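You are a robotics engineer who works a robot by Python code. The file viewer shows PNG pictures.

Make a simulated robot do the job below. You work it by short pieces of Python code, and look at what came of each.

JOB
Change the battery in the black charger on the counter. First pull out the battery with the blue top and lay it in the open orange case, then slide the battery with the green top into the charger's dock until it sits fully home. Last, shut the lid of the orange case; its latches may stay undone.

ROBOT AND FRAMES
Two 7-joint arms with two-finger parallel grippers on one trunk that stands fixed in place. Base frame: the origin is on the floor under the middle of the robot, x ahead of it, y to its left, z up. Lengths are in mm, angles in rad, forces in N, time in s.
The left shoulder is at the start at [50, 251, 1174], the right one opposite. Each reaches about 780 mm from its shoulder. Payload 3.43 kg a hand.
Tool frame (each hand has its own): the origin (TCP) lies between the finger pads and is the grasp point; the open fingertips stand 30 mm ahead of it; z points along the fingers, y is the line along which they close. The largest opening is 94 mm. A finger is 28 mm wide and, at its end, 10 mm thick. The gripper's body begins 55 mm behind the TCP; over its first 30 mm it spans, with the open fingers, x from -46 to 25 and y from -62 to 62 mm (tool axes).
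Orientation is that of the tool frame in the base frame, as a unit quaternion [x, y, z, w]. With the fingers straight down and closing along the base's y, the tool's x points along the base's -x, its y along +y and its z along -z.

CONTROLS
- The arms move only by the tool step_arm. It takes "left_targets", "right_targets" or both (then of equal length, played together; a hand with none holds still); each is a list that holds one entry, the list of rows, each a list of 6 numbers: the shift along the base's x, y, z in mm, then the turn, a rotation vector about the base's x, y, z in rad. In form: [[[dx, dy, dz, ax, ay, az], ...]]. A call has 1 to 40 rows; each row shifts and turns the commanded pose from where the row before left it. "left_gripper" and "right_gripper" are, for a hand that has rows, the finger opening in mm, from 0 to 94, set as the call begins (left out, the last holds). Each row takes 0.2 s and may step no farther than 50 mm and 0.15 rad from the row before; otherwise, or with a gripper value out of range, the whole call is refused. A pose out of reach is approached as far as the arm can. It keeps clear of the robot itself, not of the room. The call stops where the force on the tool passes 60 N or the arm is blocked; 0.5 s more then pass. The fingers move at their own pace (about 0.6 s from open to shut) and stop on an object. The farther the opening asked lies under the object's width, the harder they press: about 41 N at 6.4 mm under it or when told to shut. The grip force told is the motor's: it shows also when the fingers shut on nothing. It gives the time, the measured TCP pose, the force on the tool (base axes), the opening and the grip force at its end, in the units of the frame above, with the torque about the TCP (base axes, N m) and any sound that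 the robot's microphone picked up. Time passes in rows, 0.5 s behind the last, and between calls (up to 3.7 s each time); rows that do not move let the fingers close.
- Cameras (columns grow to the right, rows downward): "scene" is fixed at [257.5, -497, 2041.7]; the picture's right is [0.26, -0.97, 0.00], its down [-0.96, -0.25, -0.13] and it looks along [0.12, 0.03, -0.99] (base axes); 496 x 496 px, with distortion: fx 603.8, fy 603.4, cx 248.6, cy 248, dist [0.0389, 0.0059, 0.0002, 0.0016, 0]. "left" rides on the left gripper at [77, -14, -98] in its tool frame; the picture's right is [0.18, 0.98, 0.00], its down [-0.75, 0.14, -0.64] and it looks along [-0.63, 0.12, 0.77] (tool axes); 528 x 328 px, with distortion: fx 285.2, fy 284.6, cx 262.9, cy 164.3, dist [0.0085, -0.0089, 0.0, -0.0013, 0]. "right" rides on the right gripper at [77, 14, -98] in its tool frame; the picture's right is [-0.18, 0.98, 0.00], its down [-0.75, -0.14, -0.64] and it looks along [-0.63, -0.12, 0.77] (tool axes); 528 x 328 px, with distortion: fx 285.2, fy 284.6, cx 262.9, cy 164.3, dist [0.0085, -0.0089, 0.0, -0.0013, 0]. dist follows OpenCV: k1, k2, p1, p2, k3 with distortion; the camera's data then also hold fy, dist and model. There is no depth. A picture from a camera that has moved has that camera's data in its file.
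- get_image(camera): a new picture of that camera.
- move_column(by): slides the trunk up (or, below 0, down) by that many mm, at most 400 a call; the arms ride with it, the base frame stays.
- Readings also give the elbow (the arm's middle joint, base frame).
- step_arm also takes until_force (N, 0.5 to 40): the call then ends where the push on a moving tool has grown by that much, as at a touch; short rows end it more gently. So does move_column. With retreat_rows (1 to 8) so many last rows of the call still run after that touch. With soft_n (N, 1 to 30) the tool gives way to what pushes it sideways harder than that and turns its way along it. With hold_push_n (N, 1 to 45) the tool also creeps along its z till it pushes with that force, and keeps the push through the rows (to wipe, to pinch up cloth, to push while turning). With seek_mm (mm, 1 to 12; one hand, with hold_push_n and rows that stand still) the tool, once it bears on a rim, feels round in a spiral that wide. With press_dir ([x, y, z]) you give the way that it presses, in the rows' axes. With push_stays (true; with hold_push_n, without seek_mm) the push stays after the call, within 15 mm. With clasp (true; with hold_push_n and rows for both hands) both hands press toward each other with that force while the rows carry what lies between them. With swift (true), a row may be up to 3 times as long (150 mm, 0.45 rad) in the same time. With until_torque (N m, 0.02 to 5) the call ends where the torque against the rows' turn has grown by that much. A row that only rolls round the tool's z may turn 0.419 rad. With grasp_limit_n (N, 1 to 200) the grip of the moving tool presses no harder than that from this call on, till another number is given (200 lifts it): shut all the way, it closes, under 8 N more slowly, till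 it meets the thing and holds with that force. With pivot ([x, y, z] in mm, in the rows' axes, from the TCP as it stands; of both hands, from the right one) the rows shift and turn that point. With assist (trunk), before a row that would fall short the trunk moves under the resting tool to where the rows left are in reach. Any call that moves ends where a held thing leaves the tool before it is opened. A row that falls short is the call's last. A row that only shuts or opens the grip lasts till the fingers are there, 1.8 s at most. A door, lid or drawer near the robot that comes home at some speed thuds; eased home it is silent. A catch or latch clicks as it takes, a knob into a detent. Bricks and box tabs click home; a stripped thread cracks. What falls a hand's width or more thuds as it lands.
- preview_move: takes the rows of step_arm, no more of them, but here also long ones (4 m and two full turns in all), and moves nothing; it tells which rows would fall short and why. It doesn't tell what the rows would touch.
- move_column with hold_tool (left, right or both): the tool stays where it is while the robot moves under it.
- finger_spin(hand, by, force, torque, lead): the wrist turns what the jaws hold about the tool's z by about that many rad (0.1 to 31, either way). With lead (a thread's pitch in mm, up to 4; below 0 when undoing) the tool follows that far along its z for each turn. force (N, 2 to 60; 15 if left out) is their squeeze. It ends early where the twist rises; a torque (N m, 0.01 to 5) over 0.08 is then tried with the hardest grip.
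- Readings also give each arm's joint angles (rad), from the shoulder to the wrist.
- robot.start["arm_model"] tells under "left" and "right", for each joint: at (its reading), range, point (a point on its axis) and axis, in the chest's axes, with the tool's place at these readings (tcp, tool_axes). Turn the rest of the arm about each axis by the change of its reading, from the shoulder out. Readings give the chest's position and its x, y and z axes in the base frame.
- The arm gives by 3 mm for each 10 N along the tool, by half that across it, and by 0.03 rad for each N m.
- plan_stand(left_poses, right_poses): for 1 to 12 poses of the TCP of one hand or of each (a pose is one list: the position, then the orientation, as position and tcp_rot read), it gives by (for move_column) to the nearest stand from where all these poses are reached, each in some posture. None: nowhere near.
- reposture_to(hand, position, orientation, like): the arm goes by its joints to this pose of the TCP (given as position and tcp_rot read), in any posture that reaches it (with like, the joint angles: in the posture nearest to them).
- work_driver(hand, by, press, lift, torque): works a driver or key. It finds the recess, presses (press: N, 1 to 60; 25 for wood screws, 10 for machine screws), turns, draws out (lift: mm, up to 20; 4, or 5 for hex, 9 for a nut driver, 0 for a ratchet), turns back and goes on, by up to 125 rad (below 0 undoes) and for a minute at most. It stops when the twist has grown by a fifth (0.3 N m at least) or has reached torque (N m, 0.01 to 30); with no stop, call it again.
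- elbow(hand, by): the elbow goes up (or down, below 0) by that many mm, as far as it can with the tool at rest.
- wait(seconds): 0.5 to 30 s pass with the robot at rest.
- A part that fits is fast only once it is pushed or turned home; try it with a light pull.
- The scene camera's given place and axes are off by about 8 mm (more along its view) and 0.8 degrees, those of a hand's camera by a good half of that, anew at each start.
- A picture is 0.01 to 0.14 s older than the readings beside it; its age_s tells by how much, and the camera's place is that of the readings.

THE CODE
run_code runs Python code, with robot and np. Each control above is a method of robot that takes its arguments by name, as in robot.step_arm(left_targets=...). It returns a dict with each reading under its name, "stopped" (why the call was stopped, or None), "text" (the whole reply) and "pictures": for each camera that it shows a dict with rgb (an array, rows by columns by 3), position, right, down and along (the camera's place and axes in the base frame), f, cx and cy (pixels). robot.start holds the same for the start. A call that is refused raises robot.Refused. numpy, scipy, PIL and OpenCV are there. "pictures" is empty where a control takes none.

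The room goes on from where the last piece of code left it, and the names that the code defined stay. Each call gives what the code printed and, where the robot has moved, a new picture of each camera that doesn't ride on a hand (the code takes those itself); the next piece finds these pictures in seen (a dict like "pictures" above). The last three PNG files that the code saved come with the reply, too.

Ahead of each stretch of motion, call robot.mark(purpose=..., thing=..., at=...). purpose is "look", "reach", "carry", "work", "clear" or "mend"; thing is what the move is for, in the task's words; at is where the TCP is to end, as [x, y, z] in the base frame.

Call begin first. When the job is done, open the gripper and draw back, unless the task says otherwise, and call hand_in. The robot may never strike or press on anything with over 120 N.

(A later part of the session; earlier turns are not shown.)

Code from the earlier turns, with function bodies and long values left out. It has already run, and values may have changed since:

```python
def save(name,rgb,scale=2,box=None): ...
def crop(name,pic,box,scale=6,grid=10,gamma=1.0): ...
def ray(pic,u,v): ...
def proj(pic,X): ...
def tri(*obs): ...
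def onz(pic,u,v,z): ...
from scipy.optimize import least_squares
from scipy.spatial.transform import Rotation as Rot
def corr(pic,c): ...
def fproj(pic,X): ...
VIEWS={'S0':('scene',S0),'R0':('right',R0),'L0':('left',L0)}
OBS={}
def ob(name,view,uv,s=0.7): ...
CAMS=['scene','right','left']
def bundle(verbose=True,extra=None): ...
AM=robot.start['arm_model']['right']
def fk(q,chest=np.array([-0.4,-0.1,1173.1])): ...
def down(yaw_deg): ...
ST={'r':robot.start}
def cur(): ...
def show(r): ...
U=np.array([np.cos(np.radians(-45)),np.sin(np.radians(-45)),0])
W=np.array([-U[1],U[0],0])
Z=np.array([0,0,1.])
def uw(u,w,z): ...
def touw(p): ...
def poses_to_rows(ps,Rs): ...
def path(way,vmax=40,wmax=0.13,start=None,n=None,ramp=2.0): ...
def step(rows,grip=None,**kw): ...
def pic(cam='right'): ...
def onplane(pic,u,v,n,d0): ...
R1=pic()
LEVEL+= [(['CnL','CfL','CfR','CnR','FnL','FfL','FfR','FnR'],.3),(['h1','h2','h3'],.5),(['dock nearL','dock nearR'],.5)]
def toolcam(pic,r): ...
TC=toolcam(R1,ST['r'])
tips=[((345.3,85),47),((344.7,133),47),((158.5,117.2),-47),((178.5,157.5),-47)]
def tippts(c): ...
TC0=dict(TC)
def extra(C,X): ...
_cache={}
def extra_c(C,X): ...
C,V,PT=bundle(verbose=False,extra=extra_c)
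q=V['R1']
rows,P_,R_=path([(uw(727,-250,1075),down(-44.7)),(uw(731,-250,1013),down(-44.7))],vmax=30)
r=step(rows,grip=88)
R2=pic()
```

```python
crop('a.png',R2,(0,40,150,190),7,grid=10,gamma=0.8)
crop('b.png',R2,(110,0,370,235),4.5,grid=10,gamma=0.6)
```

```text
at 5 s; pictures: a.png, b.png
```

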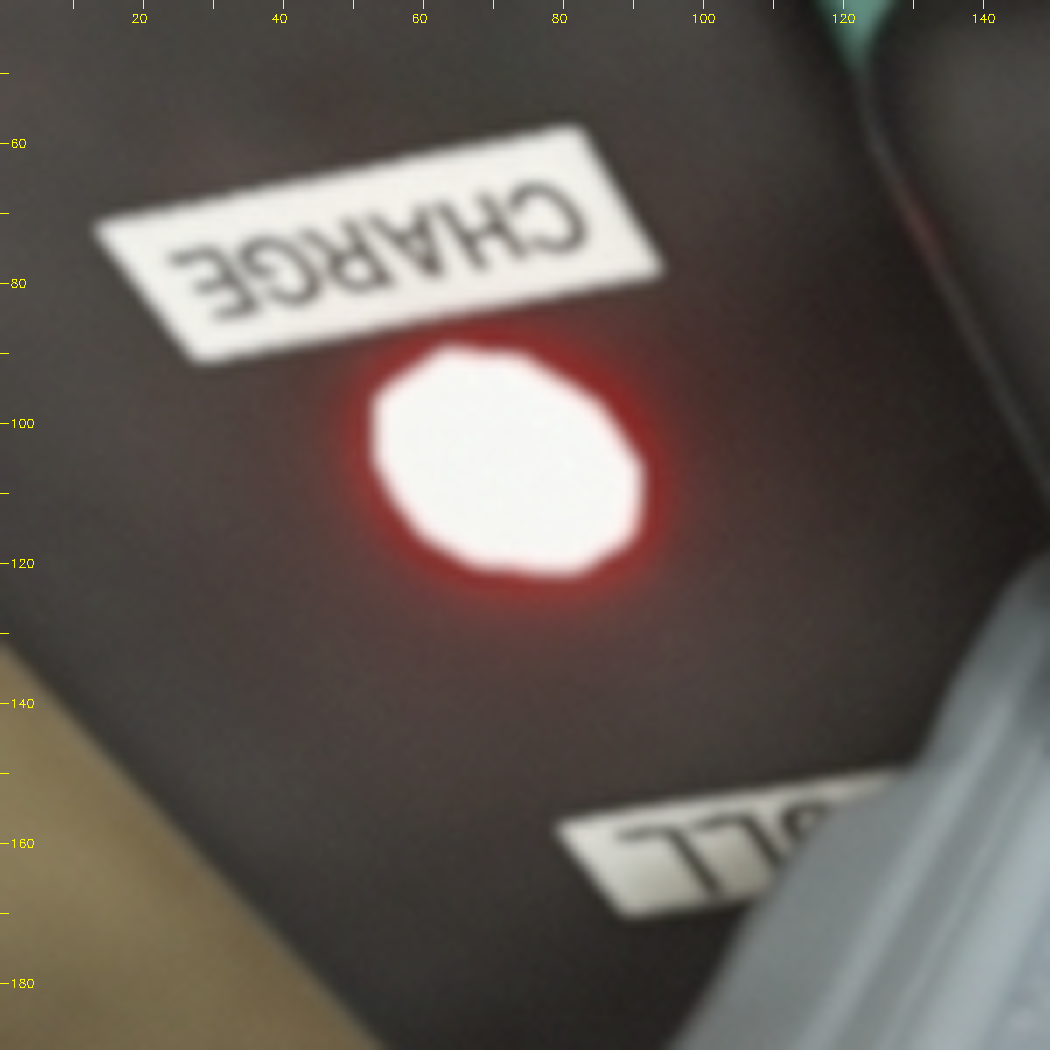

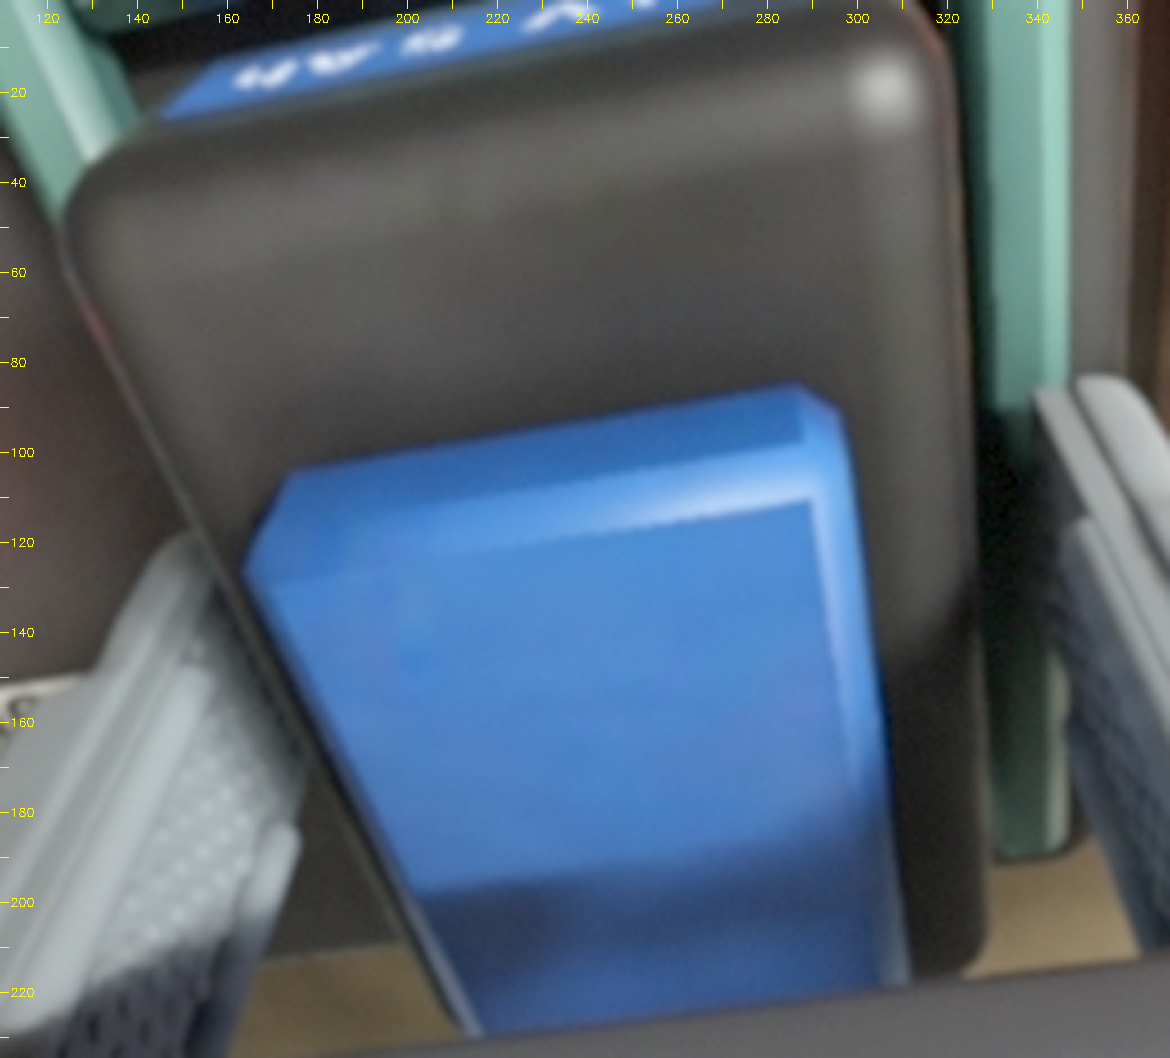

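```python
VIEWS['R2']=('right',R2)
for n,p in [('CnL',(82.3,57)),('CfL',(94.8,78.5)),('CfR',(27.7,91.8)),('CnR',(12.7,71.7)),('FnR',(78.3,157.3)),('FfR',(88.8,170.8)),('red led',(72.3,105.3))]: ob(n,'R2',p,.5)
ob('flat nL','R2',(290,110.5),.6);ob('flat nL','R1',(292.7,79.7),.6)
ob('tower base nL','R2',(286.8,84.8),.8);ob('tower base nL','R1',(291,69),.8)
ob('tower base nR','R2',(174.3,104),.8);ob('tower base nR','R1',(240.5,78),.8)
ob('lab topR','R2',(145,26.3),.8);ob('lab topR','R1',(226.5,44.3),.6);ob('lab topR','R0',(53.5,103.5),.8)
ob('lab botR','R2',(157.5,12.5),.8);ob('lab botR','R1',(229,36),.6);ob('lab botR','R0',(57.5,96),.8)
LEVEL.append((['tower base nL','tower base nR'],.3))
C,V,PT=bundle(verbose=False,extra=extra_c)
for c in CAMS: print(c,C[c][:3].round(1),np.degrees(C[c][3:]).round(2))
extra(C,PT);print(extra.a,extra.r.round(1))
for k in ['red led','CnL','CnR','flat nL','tower base nL','tower base nR','lab topR','lab botR','blue nearL(spec)','blue nearR','blue farR','blue farL','green 1','green 2','green 3','green 4','spot','bolt near case','h1','dock nearL','dock nearR']: print(k,touw(PT[k]).round(1))
q=V['R2']
for nm,px,z in [('body left',(322,40),999),('body left far',(329,200),999),('body right',(125,62),1001),('body right far',(200,205),1001),('tower left',(298,110),1020),('tower left far',(311.5,215),1020),('tower right',(164,127),1021),('tower right far',(213,227),1021)]:
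    print(nm,touw(onz(q,*px,z)).round(1))
```

```text
scene [0.6 0.7 6.5] [-0.64 -0.29 -1.01]
right [ 4.  -2.3 -3. ] [-0.16  0.05  0.09]
left [ 1.8 -0.5  2.4] [ 0.09  0.24 -0.01]
[13.68404162 29.41443709 46.89572788] [-0.3  0.1  0.5 -0.6  0.1 -0.3  0.   0.5 -0.2 -0.4 -0.2]
red led [ 709.1 -350.   966.8]
CnL [ 685.6 -329.5  965.1]
CnR [ 685.9 -370.6  964.9]
flat nL [ 701.8 -229.1 1024. ]
tower base nL [ 696.3 -229.  1015. ]
tower base nR [ 696.2 -271.8 1015. ]
lab topR [ 672.2 -278.5  996.7]
lab botR [ 671.3 -278.7  977.7]
blue nearL(spec) [ 699.2 -227.  1023.4]
blue nearR [ 699.4 -273.6 1024.3]
blue farR [ 776.5 -274.2 1023.9]
blue farL [ 776.3 -225.5 1023.6]
green 1 [ 499.3 -208.6  959.7]
green 2 [ 493.6 -256.4  959.7]
green 3 [ 571.5 -265.4  959.8]
green 4 [ 577.4 -215.5  959.8]
spot [456.3 135.7 897.7]
bolt near case [ 633.6 -181.1  908.2]
h1 [ 701.5 -106.3  981.9]
dock nearL [ 661.3 -201.2  970.8]
dock nearR [ 661.9 -299.7  970.9]
body left [ 688.3 -213.5  999. ]
body left far [ 778.8 -214.   999. ]
body right [ 682.  -289.9 1001. ]
body right far [ 767.2 -288.1 1001. ]
tower left [ 704.4 -226.3 1020. ]
tower left far [ 764.6 -225.8 1020. ]
tower right [ 701.9 -276.7 1021. ]
tower right far [ 763.7 -276.4 1021. ]
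at 5 s; pictures: none, as the robot has not moved
```

```python
d=uw(-1,-2.4,0)
r=step([[*map(float,d/2),0,0,0]]*2+[[0]*6]*2,grip=50)
ST['grasp_blue']=r
R3=pic();crop('a.png',R3,(0,0,528,328),2.4,grid=20,gamma=0.7)
```

```text
t 5.9 stopped None pos [ 338.5 -691.8 1014.5] uw 728.5 -249.8 z-axis [ 0.001 -0.003 -1.   ] heading -44.8
  F [-0.3, -0.1, 2.0] T [0.0, -0.06, 0.03] gap 74.5 grip 41.2 q [-0.368, 1.874, -0.017, 1.04, -1.117, 1.384, -2.876] elbow [100.0, -537.6, 1250.9] chest [-0.5, -0.7, 1172.2]
  > right joints allow a turn about the tool's z of: [6.283, -0.175]
at 6 s; pictures: scene, a.png
```

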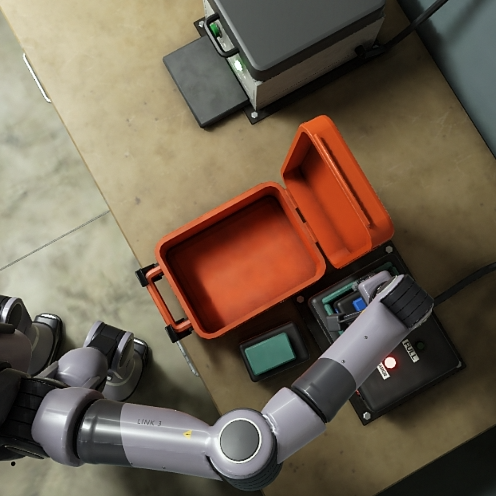

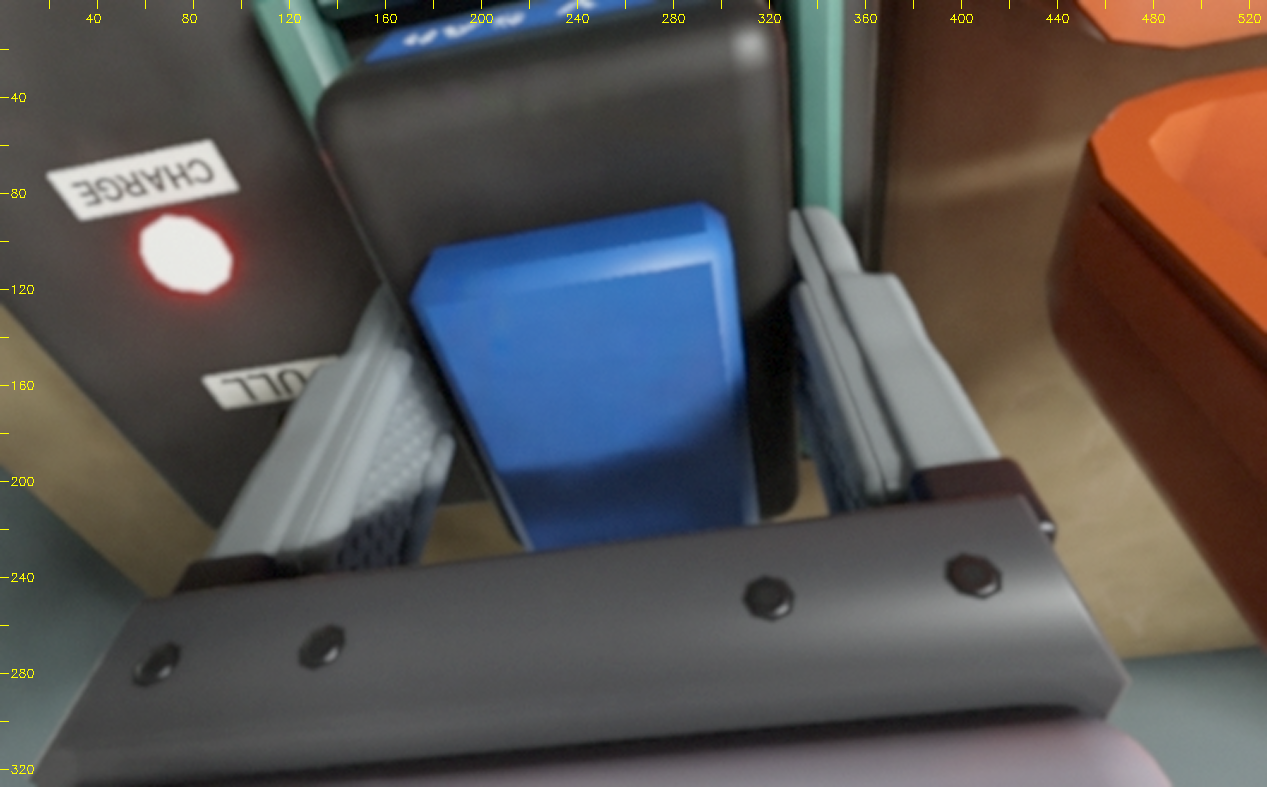

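```python
CMD={'p':uw(728.4,-250.8,1013.8)}
robot.mark(purpose='work',thing='battery with the blue top',at=uw(728.5,-250,1050).round().tolist())
r=step([[0,0,4,0,0,0]]+[[0,0,5,0,0,0]]*6,until_force=38)
R4=pic();ST['r4']=r;crop('a.png',R4,(0,0,528,328),2.4,grid=20,gamma=0.7)
```

```text
t 7.7 stopped None pos [ 338.2 -693.7 1047.7] uw 729.7 -251.4 z-axis [-0.001 -0.002 -1.   ] heading -44.8
  F [0.3, -0.3, -5.2] T [0.03, -0.02, 0.0] gap 74.5 grip 41.9 q [-0.314, 1.913, -0.023, 1.016, -1.11, 1.457, -2.887] elbow [101.8, -531.8, 1258.9] chest [-0.4, -0.4, 1172.7]
  > right joints allow a turn about the tool's z of: [6.283, -0.175]
at 8 s; pictures: scene, a.png
```

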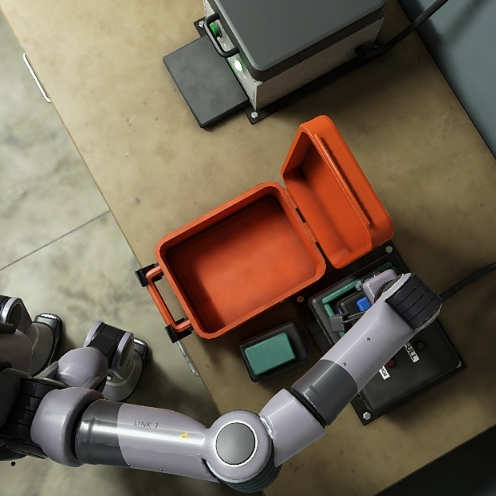

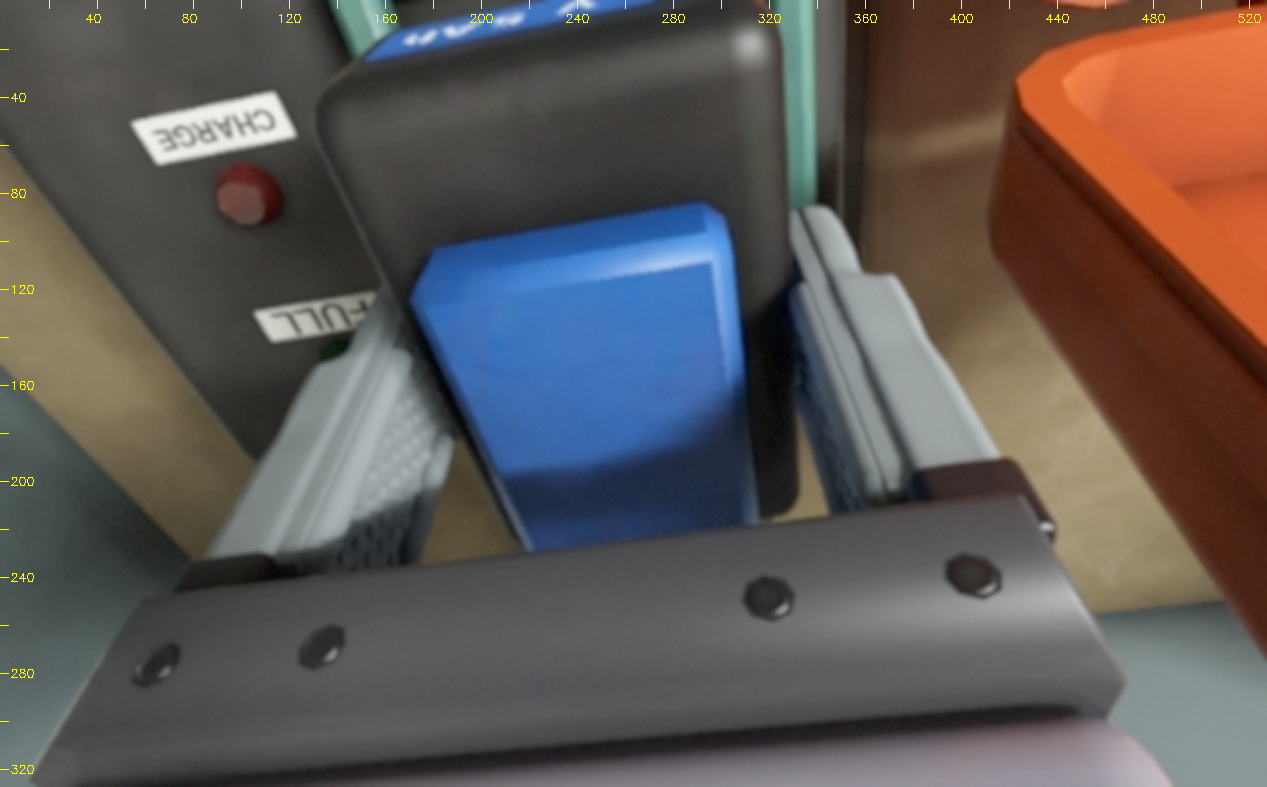

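```python
robot.mark(purpose='carry',thing='battery with the blue top',at=uw(570,-66,958).round().tolist())
Rh=down(-44.8)
rows,P_,R_=path([(uw(718,-251,1080),Rh),(uw(625,-228,1088),Rh),(uw(575,-110,1075),Rh),(uw(570,-66,1030),Rh),(uw(570,-66,985),Rh)],vmax=38)
print(np.array([touw(p) for p in P_]).round())
pv=robot.preview_move(right_targets=[rows]);print(pv['text'])
if pv['text'].startswith('every row'):
    r=step(rows)
    R5=pic();ST['r5']=r;S5=pic('scene')
    crop('a.png',R5,(0,0,528,328),2.4,grid=20,gamma=0.7)
    crop('b.png',S5,(290,240,480,430),6,gamma=0.6)
```

```text
[[ 730. -251. 1048.]
 [ 727. -251. 1060.]
 [ 710. -250. 1082.]
 [ 675. -244. 1086.]
 [ 640. -235. 1088.]
 [ 612. -214. 1088.]
 [ 595. -182. 1085.]
 [ 584. -148. 1082.]
 [ 576. -114. 1076.]
 [ 572.  -83. 1059.]
 [ 570.  -66. 1028.]
 [ 570.  -66.  998.]
 [ 570.  -66.  985.]]
every row is in reach
t 10.5 stopped None pos [ 357.3 -447.5  983.2] uw 569.1 -63.8 z-axis [-0.001 -0.002 -1.   ] heading -45.0
  F [0.1, 0.4, -6.4] T [0.01, -0.02, 0.0] gap 74.6 grip 41.9 q [-0.274, 2.033, -0.042, 1.943, -1.246, 1.115, -2.005] elbow [105.0, -518.4, 1296.5] chest [-0.3, -0.2, 1172.7]
  > right joints allow a turn about the tool's z of: [5.411, -1.047]
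at 11 s; pictures: scene, a.png, b.png
```

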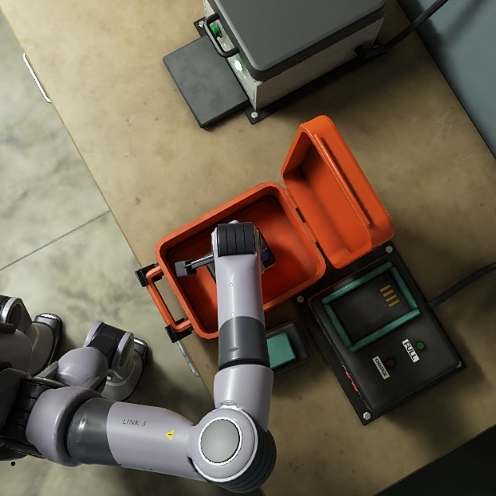

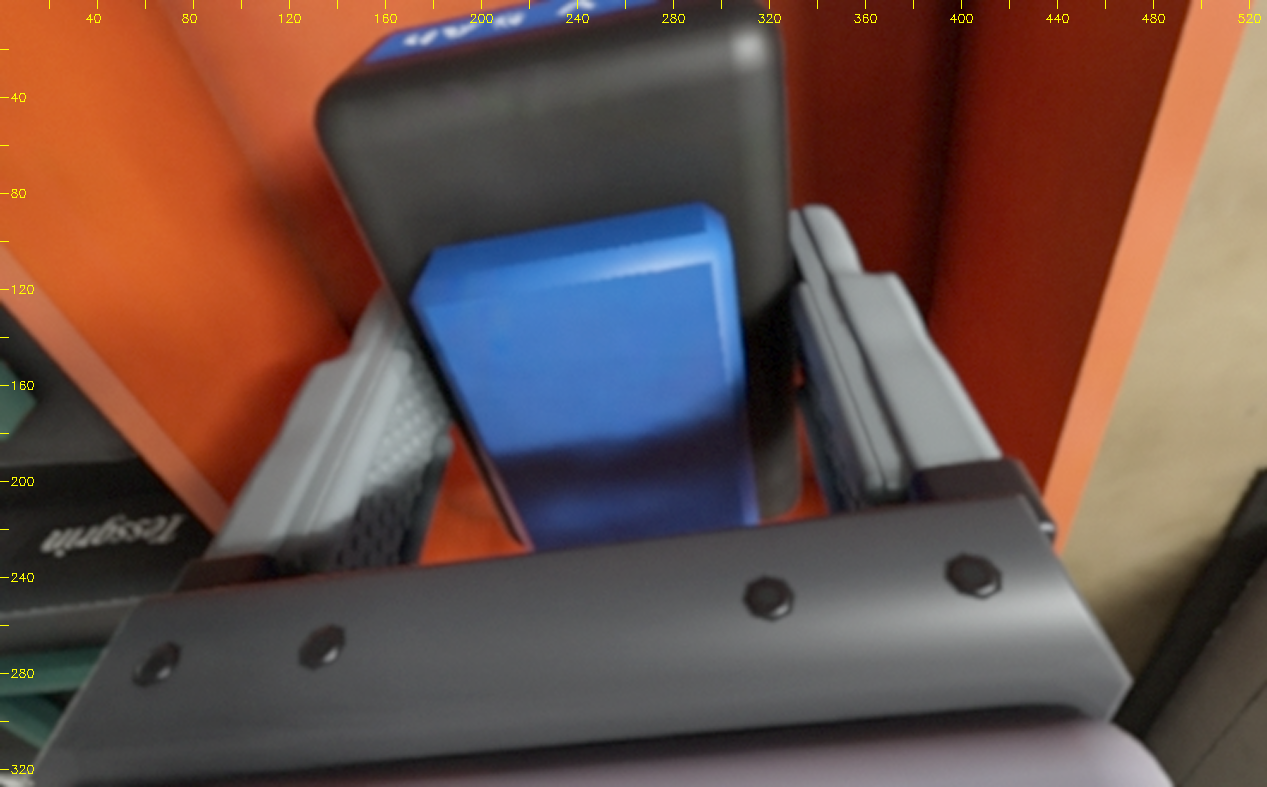

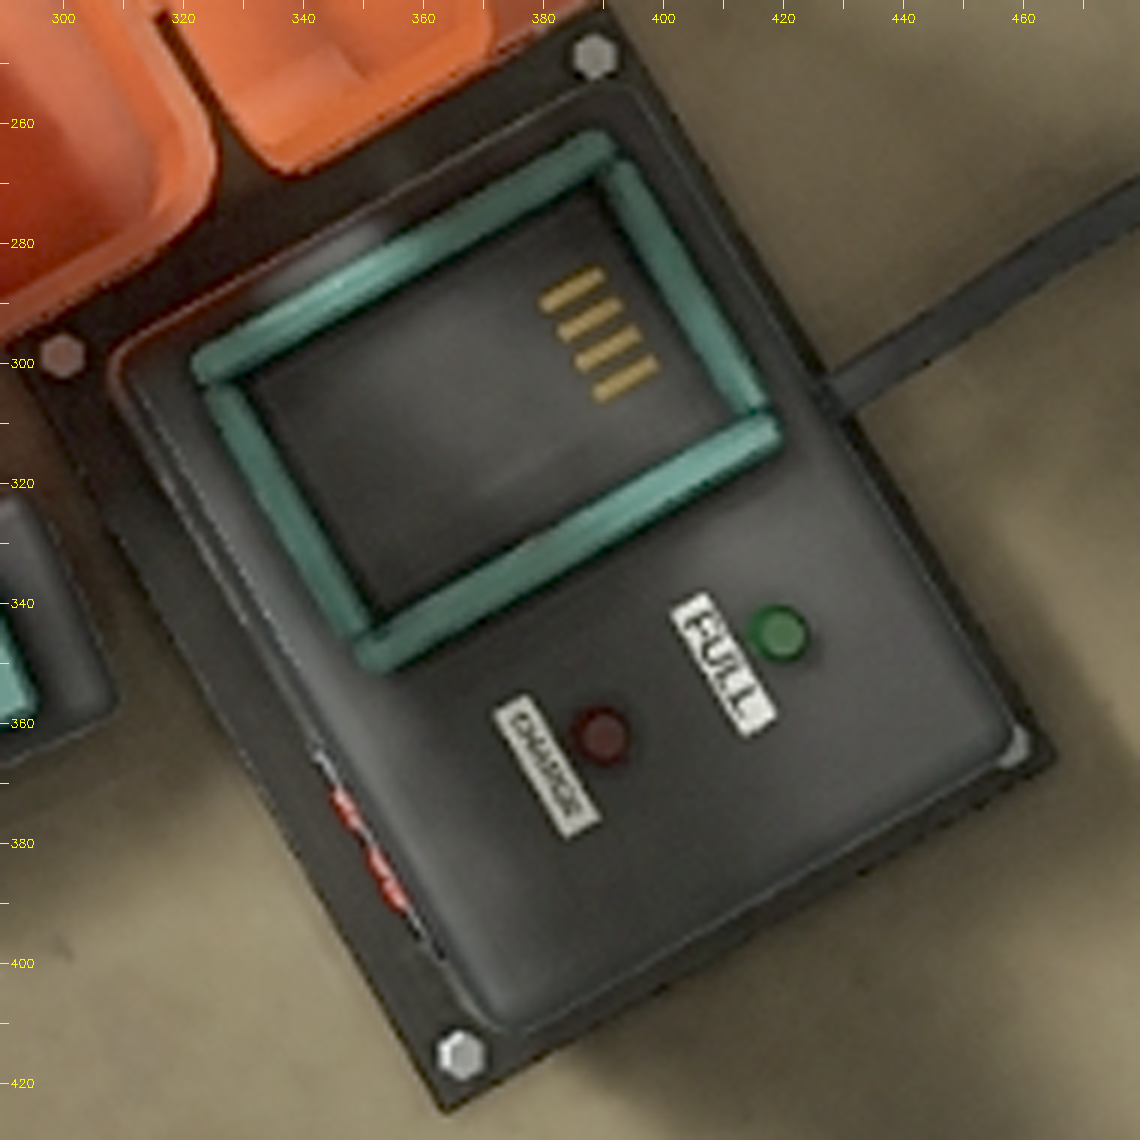

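```python
r=step([[0,0,-5,0,0,0]]*9,until_force=5)
ST['set_blue']=r
```

```text
t 12.6 stopped stopped in row 8 (right hand): the force on the tool changed by as much as was asked; the commanded pose now lies on the row's line, as far along as the tool got pos [ 357.6 -449.1  955.2] uw 570.4 -64.7 z-axis [ 0.001 -0.003 -1.   ] heading -45.0
  F [-0.5, 0.6, -6.0] T [-0.02, -0.08, 0.02] gap 74.6 grip 41.1 q [-0.374, 2.011, -0.021, 1.93, -1.297, 1.051, -1.991] elbow [116.5, -521.7, 1285.4] chest [-0.7, 0.1, 1172.6]
  > right joints allow a turn about the tool's z of: [5.411, -1.047]
  > stopped in row 8 (right hand): the force on the tool changed by as much as was asked; the commanded pose now lies on the row's line, as far along as the tool got
at 13 s; pictures: scene
```

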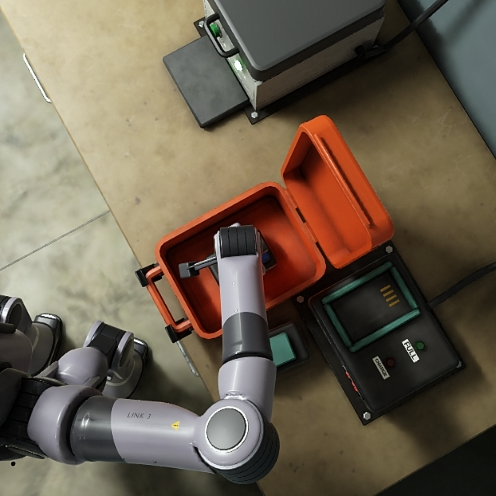

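```python
rng=np.array(AM['range'])
def ik(p,Rm,q0,wq=1.0,chest=np.array([-0.4,-0.1,1172.6])):
    def f(q):
        pp,RR,_=fk(q,chest)
        return np.concatenate([(pp-p),300*Rot.from_matrix(RR@Rm.T).as_rotvec(),wq*(q-q0)])
    s=least_squares(f,np.clip(q0,rng[:,0]+1e-3,rng[:,1]-1e-3),bounds=(rng[:,0],rng[:,1]))
    return s.x,np.linalg.norm(s.fun[:6])
def forkR(theta,cam_out,tilt=0):
    th=np.radians(theta)
    rad=-U*np.cos(th)+Z*np.sin(th); nrm=U*np.sin(th)+Z*np.cos(th)
    x=rad if cam_out else -rad
    z=W*np.cos(np.radians(tilt))-nrm*np.sin(np.radians(tilt))
    return Rot.from_matrix(np.stack([x,np.cross(z,x),z],1))
HU,HZ=702,979
def lidpt(theta,r_,n_,w_):
    th=np.radians(theta)
    return uw(HU-r_*np.cos(th)+n_*np.sin(th),w_,HZ+r_*np.sin(th)+n_*np.cos(th))
qd=np.array(ST['grasp_blue']['right_joint angles'])
print(fk(qd)[0],ST['grasp_blue']['right_position'])
from scipy.spatial.transform import Slerp
for flip in (0,1):
  for cam_out in (1,0):
    q=qd.copy()
    if flip:q[6]+=np.pi
    Ra=down(-44.8-180*flip);Rb=forkR(96,cam_out)
    pa=uw(729,-250,1080);pb=lidpt(96,215,24,-215)
    print('flip',flip,'cam_out',cam_out,'turn',np.degrees((Rb*Ra.inv()).magnitude()).round())
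    sl=Slerp([0,1],Rot.concatenate([Ra,Rb]))
    for t in np.linspace(0,1,7):
        q,e=ik(pa+(pb-pa)*t,sl(t).as_matrix(),q)
    print('  arrive',q.round(2),round(e,1),fk(q)[2][3].round())
    for th in (96,80,60,40,20,3):
        q,e=ik(lidpt(th,215,24,-172),forkR(th,cam_out).as_matrix(),q)
        print('  ',th,q.round(2),round(e,1),fk(q)[2][3].round(),fk(q)[2][5].round())
```

```text
[ 339.11418475 -692.28850527 1014.58501596] [338.5, -691.8, 1014.5]
flip 0 cam_out 1 turn 124.0
  arrive [-1.15  1.87  0.1   0.21  1.05  1.96 -1.54] 8.8 [ 140. -535. 1192.]
   96 [-0.87  1.91 -0.05  0.46  0.91  1.82 -1.63] 0.0 [ 138. -532. 1221.] [ 273. -785. 1191.]
   80 [-0.22  2.11 -0.86  1.07  1.04  1.76 -2.21] 0.0 [  93. -514. 1306.] [ 231. -743. 1195.]
   60 [ 0.01  2.26 -1.13  1.49  1.    1.72 -2.8 ] 0.0 [  57. -493. 1348.] [ 179. -691. 1178.]
   40 [ 0.86  2.2  -1.48  1.75  0.49  1.36 -3.  ] 0.0 [ -70. -503. 1279.] [ 135. -647. 1136.]
   20 [ 1.73  2.35 -1.93  1.87 -0.11  1.24 -3.  ] 0.0 [-142. -476. 1136.] [ 103. -615. 1076.]
   3 [ 2.26  2.57 -2.08  1.82 -0.59  1.41 -3.  ] 11.0 [-129. -428. 1012.] [  97. -608. 1022.]
flip 0 cam_out 0 turn 116.0
  arrive [ 2.97  2.09 -1.89  1.8  -1.28  1.32 -3.  ] 250.5 [  33. -519. 1043.]
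   96 [ 2.97  2.07 -2.03  1.87 -1.36  1.15 -3.  ] 238.2 [  36. -521. 1047.] [ 204. -585. 1274.]
   80 [ 2.97  2.11 -1.98  2.12 -1.49  1.14 -3.  ] 255.0 [  33. -516. 1036.] [ 180. -522. 1284.]
   60 [ 1.09  2.04 -1.36  1.49 -2.86 -1.34 -2.3 ] 0.0 [ -52. -526. 1231.] [ 179. -691. 1178.]
   40 [ 1.19  2.2  -1.58  1.75 -2.86 -1.28 -2.81] 0.0 [ -97. -504. 1232.] [ 135. -647. 1136.]
   20 [ 1.22  2.27 -1.64  1.85 -2.86 -1.25 -3.  ] 83.1 [-117. -492. 1232.] [ 116. -626. 1127.]
   3 [ 1.25  2.28 -1.62  1.86 -2.86 -1.25 -3.  ] 191.3 [-122. -489. 1228.] [ 115. -626. 1135.]
flip 1 cam_out 1 turn 116.0
  arrive [ 1.53  1.3  -0.91  0.14 -0.59  1.96 -1.39] 8.5 [ 145. -534. 1182.]
   96 [ 1.28  1.38 -0.9   0.46 -0.35  1.74 -1.35] 0.0 [ 123. -540. 1164.] [ 273. -785. 1191.]
   80 [ 1.26  1.75 -1.28  1.07  0.05  1.46 -1.73] 0.0 [  18. -547. 1189.] [ 231. -743. 1195.]
   60 [ 1.4   2.02 -1.48  1.49  0.09  1.32 -2.16] 0.0 [ -59. -528. 1194.] [ 179. -691. 1178.]
   40 [ 1.56  2.21 -1.69  1.75  0.03  1.25 -2.58] 0.0 [-112. -502. 1173.] [ 135. -647. 1136.]
   20 [ 1.73  2.35 -1.93  1.87 -0.11  1.24 -3.  ] 0.0 [-142. -476. 1136.] [ 103. -615. 1076.]
   3 [ 2.26  2.57 -2.08  1.82 -0.59  1.41 -3.  ] 11.0 [-129. -428. 1012.] [  97. -608. 1022.]
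flip 1 cam_out 0 turn 124.0
  arrive [-1.15  1.87  0.1   0.21  1.05  1.96  1.61] 8.8 [ 140. -535. 1192.]
   96 [-0.87  1.91 -0.05  0.46  0.91  1.82  1.51] 0.0 [ 138. -532. 1221.] [ 273. -785. 1191.]
   80 [-0.22  2.11 -0.86  1.07  1.04  1.76  0.93] 0.0 [  93. -514. 1306.] [ 231. -743. 1195.]
   60 [ 0.01  2.26 -1.13  1.49  1.    1.72  0.34] 0.0 [  57. -493. 1348.] [ 179. -691. 1178.]
   40 [ 0.14  2.29 -1.31  1.75  0.89  1.66 -0.22] 0.0 [  29. -488. 1353.] [ 135. -647. 1136.]
   20 [ 0.23  2.2  -1.47  1.87  0.79  1.58 -0.76] 0.0 [  15. -504. 1327.] [ 103. -615. 1076.]
   3 [ 0.28  2.04 -1.59  1.84  0.74  1.53 -1.2 ] 0.0 [  17. -526. 1284.] [  89. -601. 1015.]
at 13 s; pictures: none, as the robot has not moved
```

```python
robot.mark(purpose='clear',thing='battery with the blue top',at=uw(570,-65,1015).round().tolist())
r=step([[0,0,-1.2,0,0,0],[0]*6,[0]*6],grip=90)
robot.mark(purpose='reach',thing='battery with the green top',at=uw(544,-237.5,950).round().tolist())
rows,P_,R_=path([(uw(570,-66,1005),down(-45)),(uw(556,-130,1048),down(-47)),(uw(528,-236,1032),down(-51.2))],vmax=40)
print(np.array([touw(p) for p in P_]).round())
r=step(rows)
R6=pic();ST['r6']=r;S6=pic('scene')
crop('a.png',R6,(0,0,528,328),2.4,grid=20,gamma=0.7)
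crop('b.png',R6,(160,0,360,190),6,grid=10,gamma=0.6)
```

```text
t 13.5 stopped None pos [ 357.4 -449.4  954.8] uw 570.5 -65.1 z-axis [-0.002 -0.004 -1.   ] heading -45.0
  F [0.7, 0.3, -0.3] T [0.03, 0.0, 0.0] gap 89.5 grip 0.1 q [-0.374, 2.011, -0.023, 1.93, -1.297, 1.049, -1.991] elbow [114.8, -519.5, 1283.0] chest [-0.7, 0.1, 1172.7]
  > right joints allow a turn about the tool's z of: [5.411, -1.047]
[[ 570.  -65.  955.]
 [ 570.  -65.  968.]
 [ 570.  -66. 1001.]
 [ 566.  -86. 1031.]
 [ 558. -120. 1047.]
 [ 549. -157. 1048.]
 [ 540. -193. 1044.]
 [ 531. -224. 1037.]
 [ 528. -236. 1032.]]
t 15.5 stopped None pos [ 205.8 -539.2 1031.1] uw 526.8 -235.7 z-axis [ 0.005  0.002 -1.   ] heading -51.2
  F [0.0, 0.1, -0.4] T [0.03, 0.0, -0.01] gap 89.5 grip 0.0 q [0.618, 2.327, -0.993, 2.08, -1.11, 1.122, -2.412] elbow [-50.7, -478.5, 1338.6] chest [-0.8, -0.2, 1173.1]
  > right joints allow a turn about the tool's z of: [5.76, -0.698]
at 16 s; pictures: scene, a.png, b.png
```

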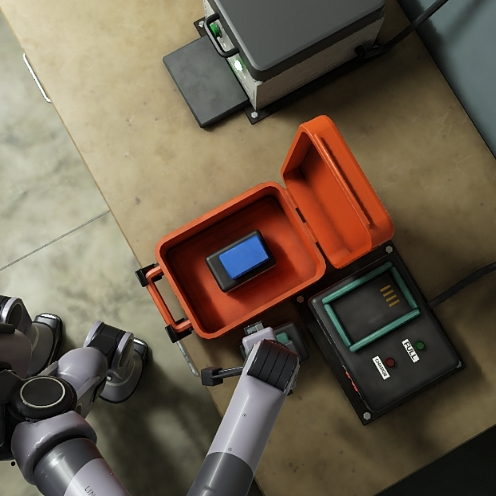

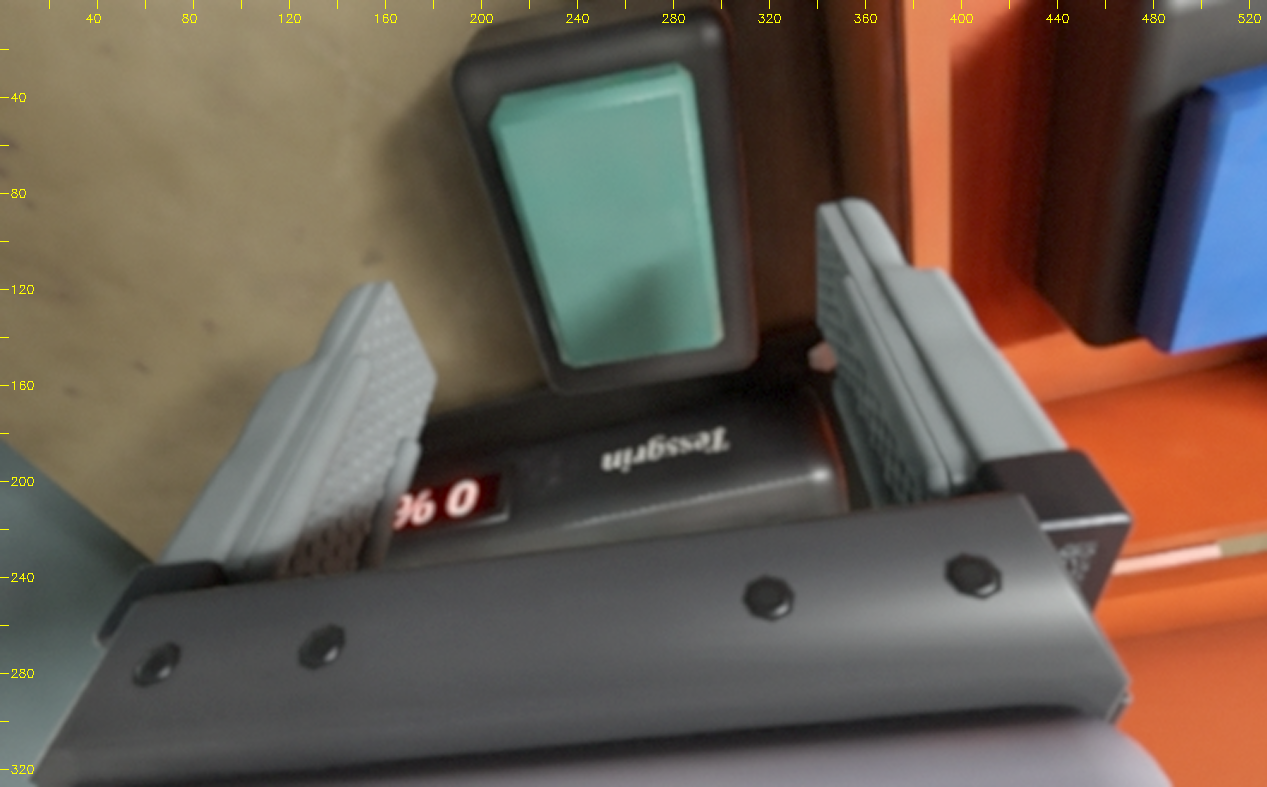

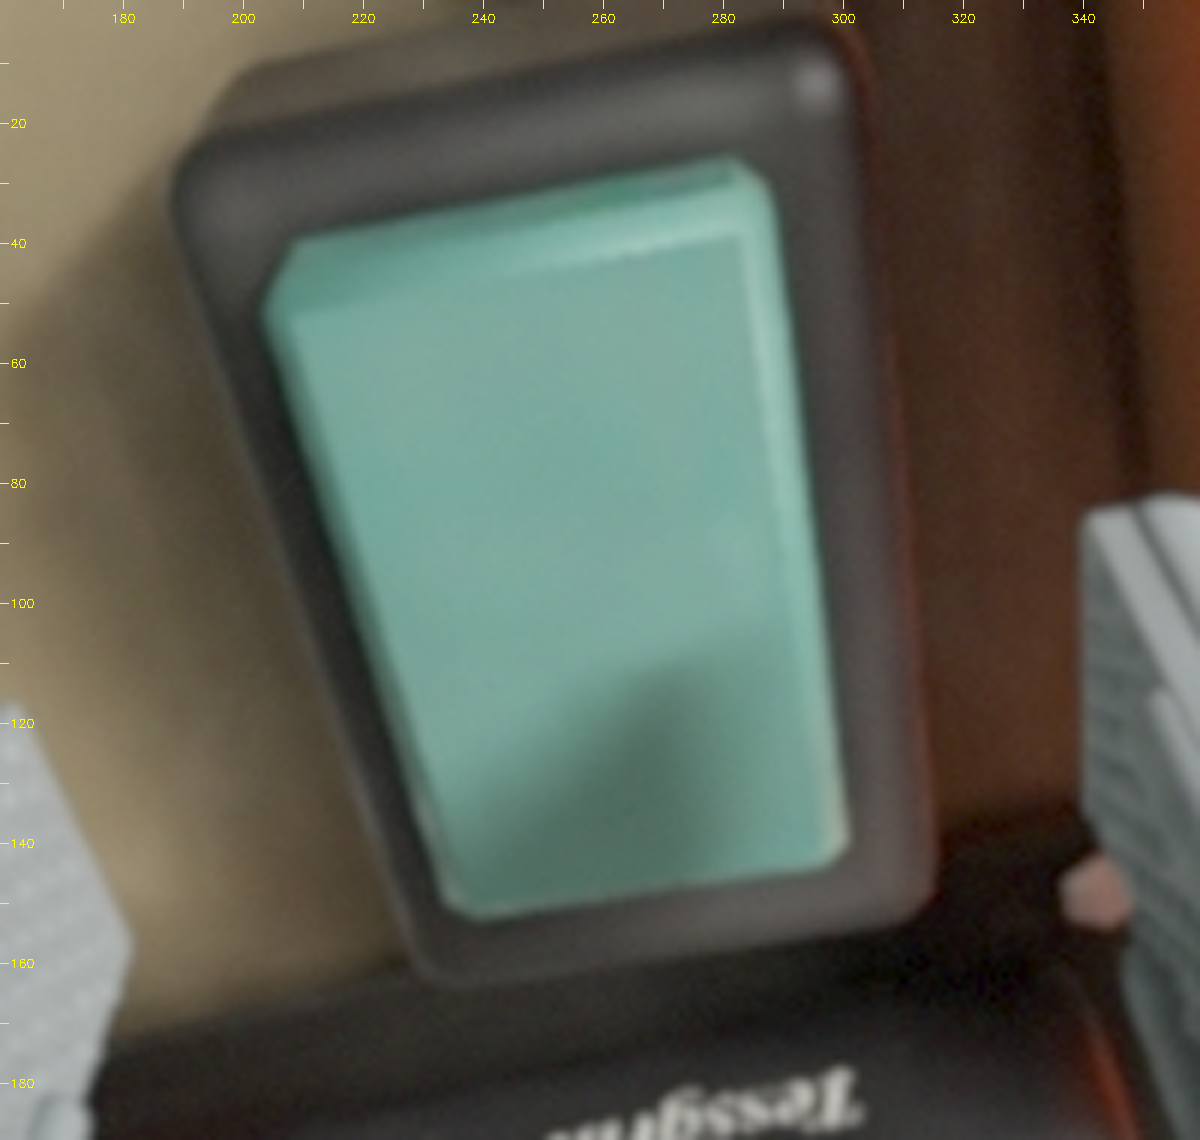

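```python
VIEWS['R6']=('right',R6)
ob('bolt near case','R6',(342.3,148),1.0)
for n,p in [('green 1',(285,35)),('green 2',(205.5,49.5)),('green 3',(235.5,151.5)),('green 4',(299,142.5))]: ob(n,'R6',p,1.5)
ob('h1','R6',(462,236),2.5);OBS['h1'].pop('R6');ob('h2','R6',(507.5,229),1.2)
C,V,PT=bundle(verbose=False,extra=extra_c)
for c in CAMS: print(c,C[c][:3].round(1),np.degrees(C[c][3:]).round(2))
for k in ['flat nL','tower base nL','tower base nR','green 1','green 2','green 3','green 4','spot','bolt near case','h1','h2','CnL']: print(k,touw(PT[k]).round(1))
q=V['R6'];zt=959.5
G={}
for nm,px,z in [('base nL',(281.8,25.3),zt-9),('base nR',(208.5,39.5),zt-9),('flat nL',(283,38.2),zt),('flat nR',(207.5,52),zt),('flat fL',(295.5,143.5),zt),('flat fR',(238,152.7),zt),('L1',(288.5,40),zt-4),('L2',(300.8,138),zt-4),('R1',(203,53),zt-4),('R2',(233,149),zt-4),
 ('bL1',(304.5,15),zt-17),('bL2',(316,145),zt-17),('bR1',(188,35),zt-16),('bR2',(227,158),zt-16),('bfar1',(240,164),zt-11),('bfar2',(305,153.5),zt-11),('bn1',(200,21.5),zt-16),('bn2',(290,3),zt-16)]:
    G[nm]=touw(onz(q,*px,z));print(nm,G[nm].round(1))
def ang(a,b): d=G[b]-G[a];return np.degrees(np.arctan2(d[1],d[0])).round(2)
print(ang('L1','L2'),ang('R1','R2'),ang('bL1','bL2'),ang('bR1','bR2'),ang('base nR','base nL')-90,ang('flat fR','flat fL')-90)
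```

```text
scene [0.8 0.6 6.4] [-0.69 -0.3  -1.09]
right [ 4.  -2.1 -3.5] [-0.1   0.07  0.03]
left [ 1.9 -0.8  2. ] [ 0.14  0.26 -0.02]
flat nL [ 701.5 -229.2 1024.5]
tower base nL [ 696.2 -229.1 1015.3]
tower base nR [ 696.2 -272.1 1015.3]
green 1 [ 500.5 -210.4  958.6]
green 2 [ 494.8 -257.3  958.7]
green 3 [ 571.5 -266.5  958.7]
green 4 [ 577.4 -217.8  958.5]
spot [455.7 135.  897.6]
bolt near case [ 633.4 -181.9  908. ]
h1 [ 701.  -106.6  982.4]
h2 [700.7 -66.4 982.4]
CnL [ 685.5 -329.9  965.3]
base nL [ 497.3 -211.1  950.5]
base nR [ 492.3 -255.3  950.5]
flat nL [ 501.8 -212.1  959.5]
flat nR [ 496.5 -256.5  959.5]
flat fL [ 576.6 -221.4  959.5]
flat fR [ 572.3 -265.   959.5]
L1 [ 504.9 -209.3  955.5]
L2 [ 575.7 -216.8  955.5]
R1 [ 497.4 -260.4  955.5]
R2 [ 570.6 -268.7  955.5]
bL1 [ 497.8 -196.8  942.5]
bL2 [ 595.5 -206.8  942.5]
bR1 [ 487.9 -268.1  943.5]
bR2 [ 586.3 -280.9  943.5]
bfar1 [ 591.9 -271.   948.5]
bfar2 [ 596.8 -216.9  948.5]
bn1 [ 483.  -257.8  943.5]
bn2 [ 488.9 -203.7  943.5]
-5.99 -6.46 -5.84 -7.38 -6.450000000000003 -5.6200000000000045
at 16 s; pictures: none, as the robot has not moved
```

```python
CMDp=uw(526.3,-236.2,1031.6);CMDR=cur()[1]
tgt=uw(542.5,-238.4,949.8)
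rows,P_,R_=path([(uw(540,-238.2,995),down(-51.2)),(tgt,down(-51.2))],vmax=28,start=(CMDp,CMDR))
r=step(rows)
R7=pic();ST['r7']=r
crop('a.png',R7,(0,0,528,328),2.4,grid=20,gamma=0.7)
q=corr(R7,C['right'])
```

```text
t 17.0 stopped None pos [ 216.7 -551.8  949.5] uw 543.4 -237.0 z-axis [ 0.002 -0.001 -1.   ] heading -51.1
  F [0.0, 0.4, -0.3] T [0.01, -0.02, 0.01] gap 89.5 grip 0.0 q [0.531, 2.145, -1.119, 2.018, -1.272, 0.935, -2.349] elbow [-17.3, -511.7, 1307.8] chest [-0.7, -0.3, 1173.1]
  > right joints allow a turn about the tool's z of: [6.283, -0.698]
at 17 s; pictures: scene, a.png
```

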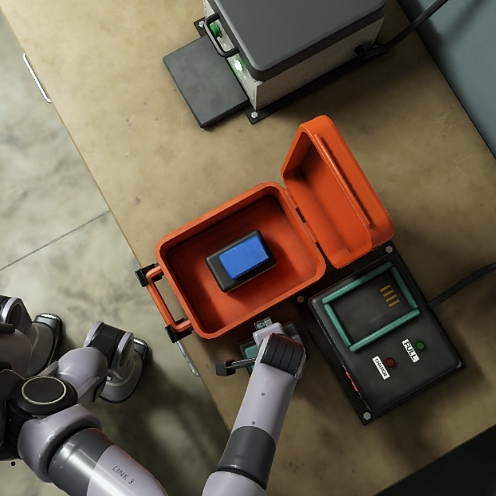

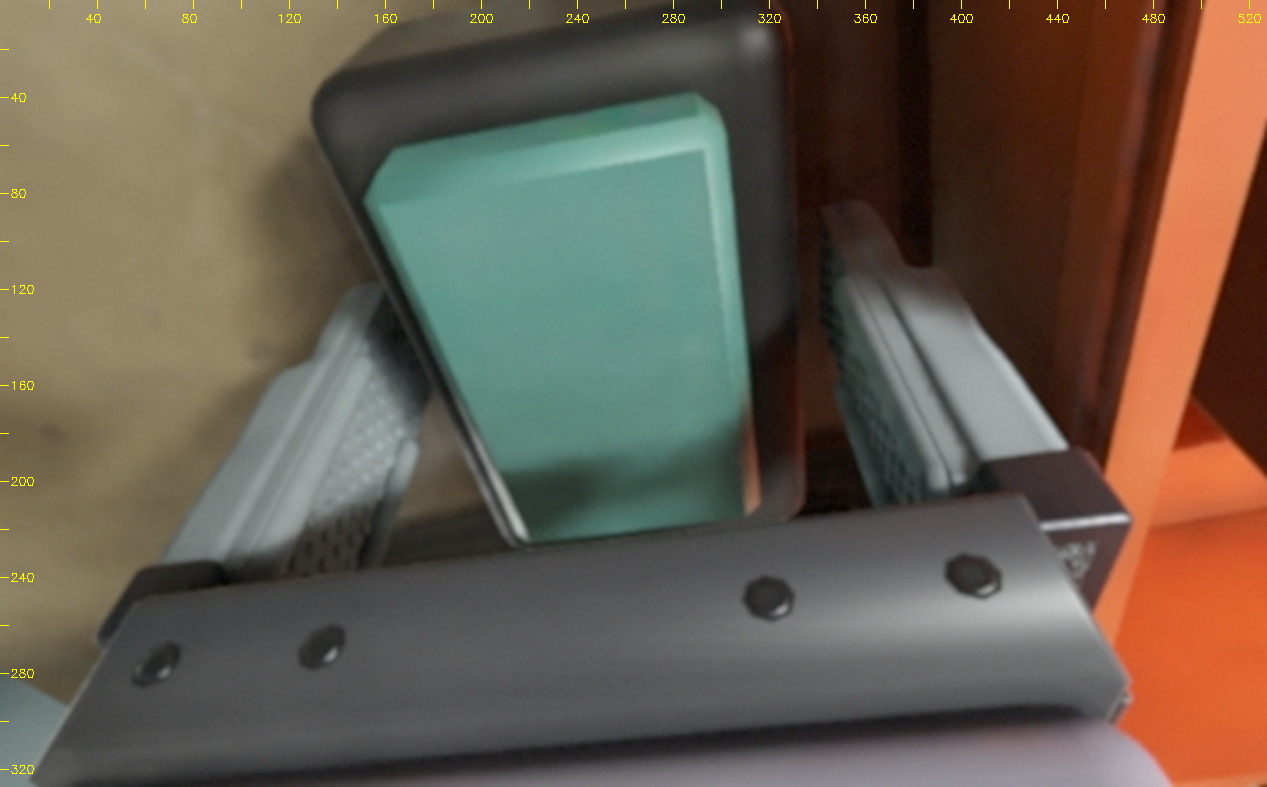

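```python
r=step([[0]*6]*3,grip=50);ST['grasp_green']=r
R8=pic()
a=(255*(R3['rgb']/255.)**.6);b=(255*(R8['rgb']/255.)**.6)
crop('a.png',R3,(110,0,370,235),4.5,grid=10,gamma=0.6)
crop('b.png',R8,(110,0,370,235),4.5,grid=10,gamma=0.6)
```

```text
t 18.1 stopped None pos [ 216.3 -553.2  950.7] uw 544.1 -238.2 z-axis [ 0.003 -0.004 -1.   ] heading -51.1
  F [0.2, 1.6, 4.5] T [0.06, 0.02, 0.07] gap 74.7 grip 40.7 q [0.531, 2.149, -1.117, 2.018, -1.271, 0.939, -2.347] elbow [-15.9, -508.1, 1308.0] chest [-0.9, 0.2, 1173.2]
  > right joints allow a turn about the tool's z of: [6.283, -0.698]
at 18 s; pictures: scene, a.png, b.png
```

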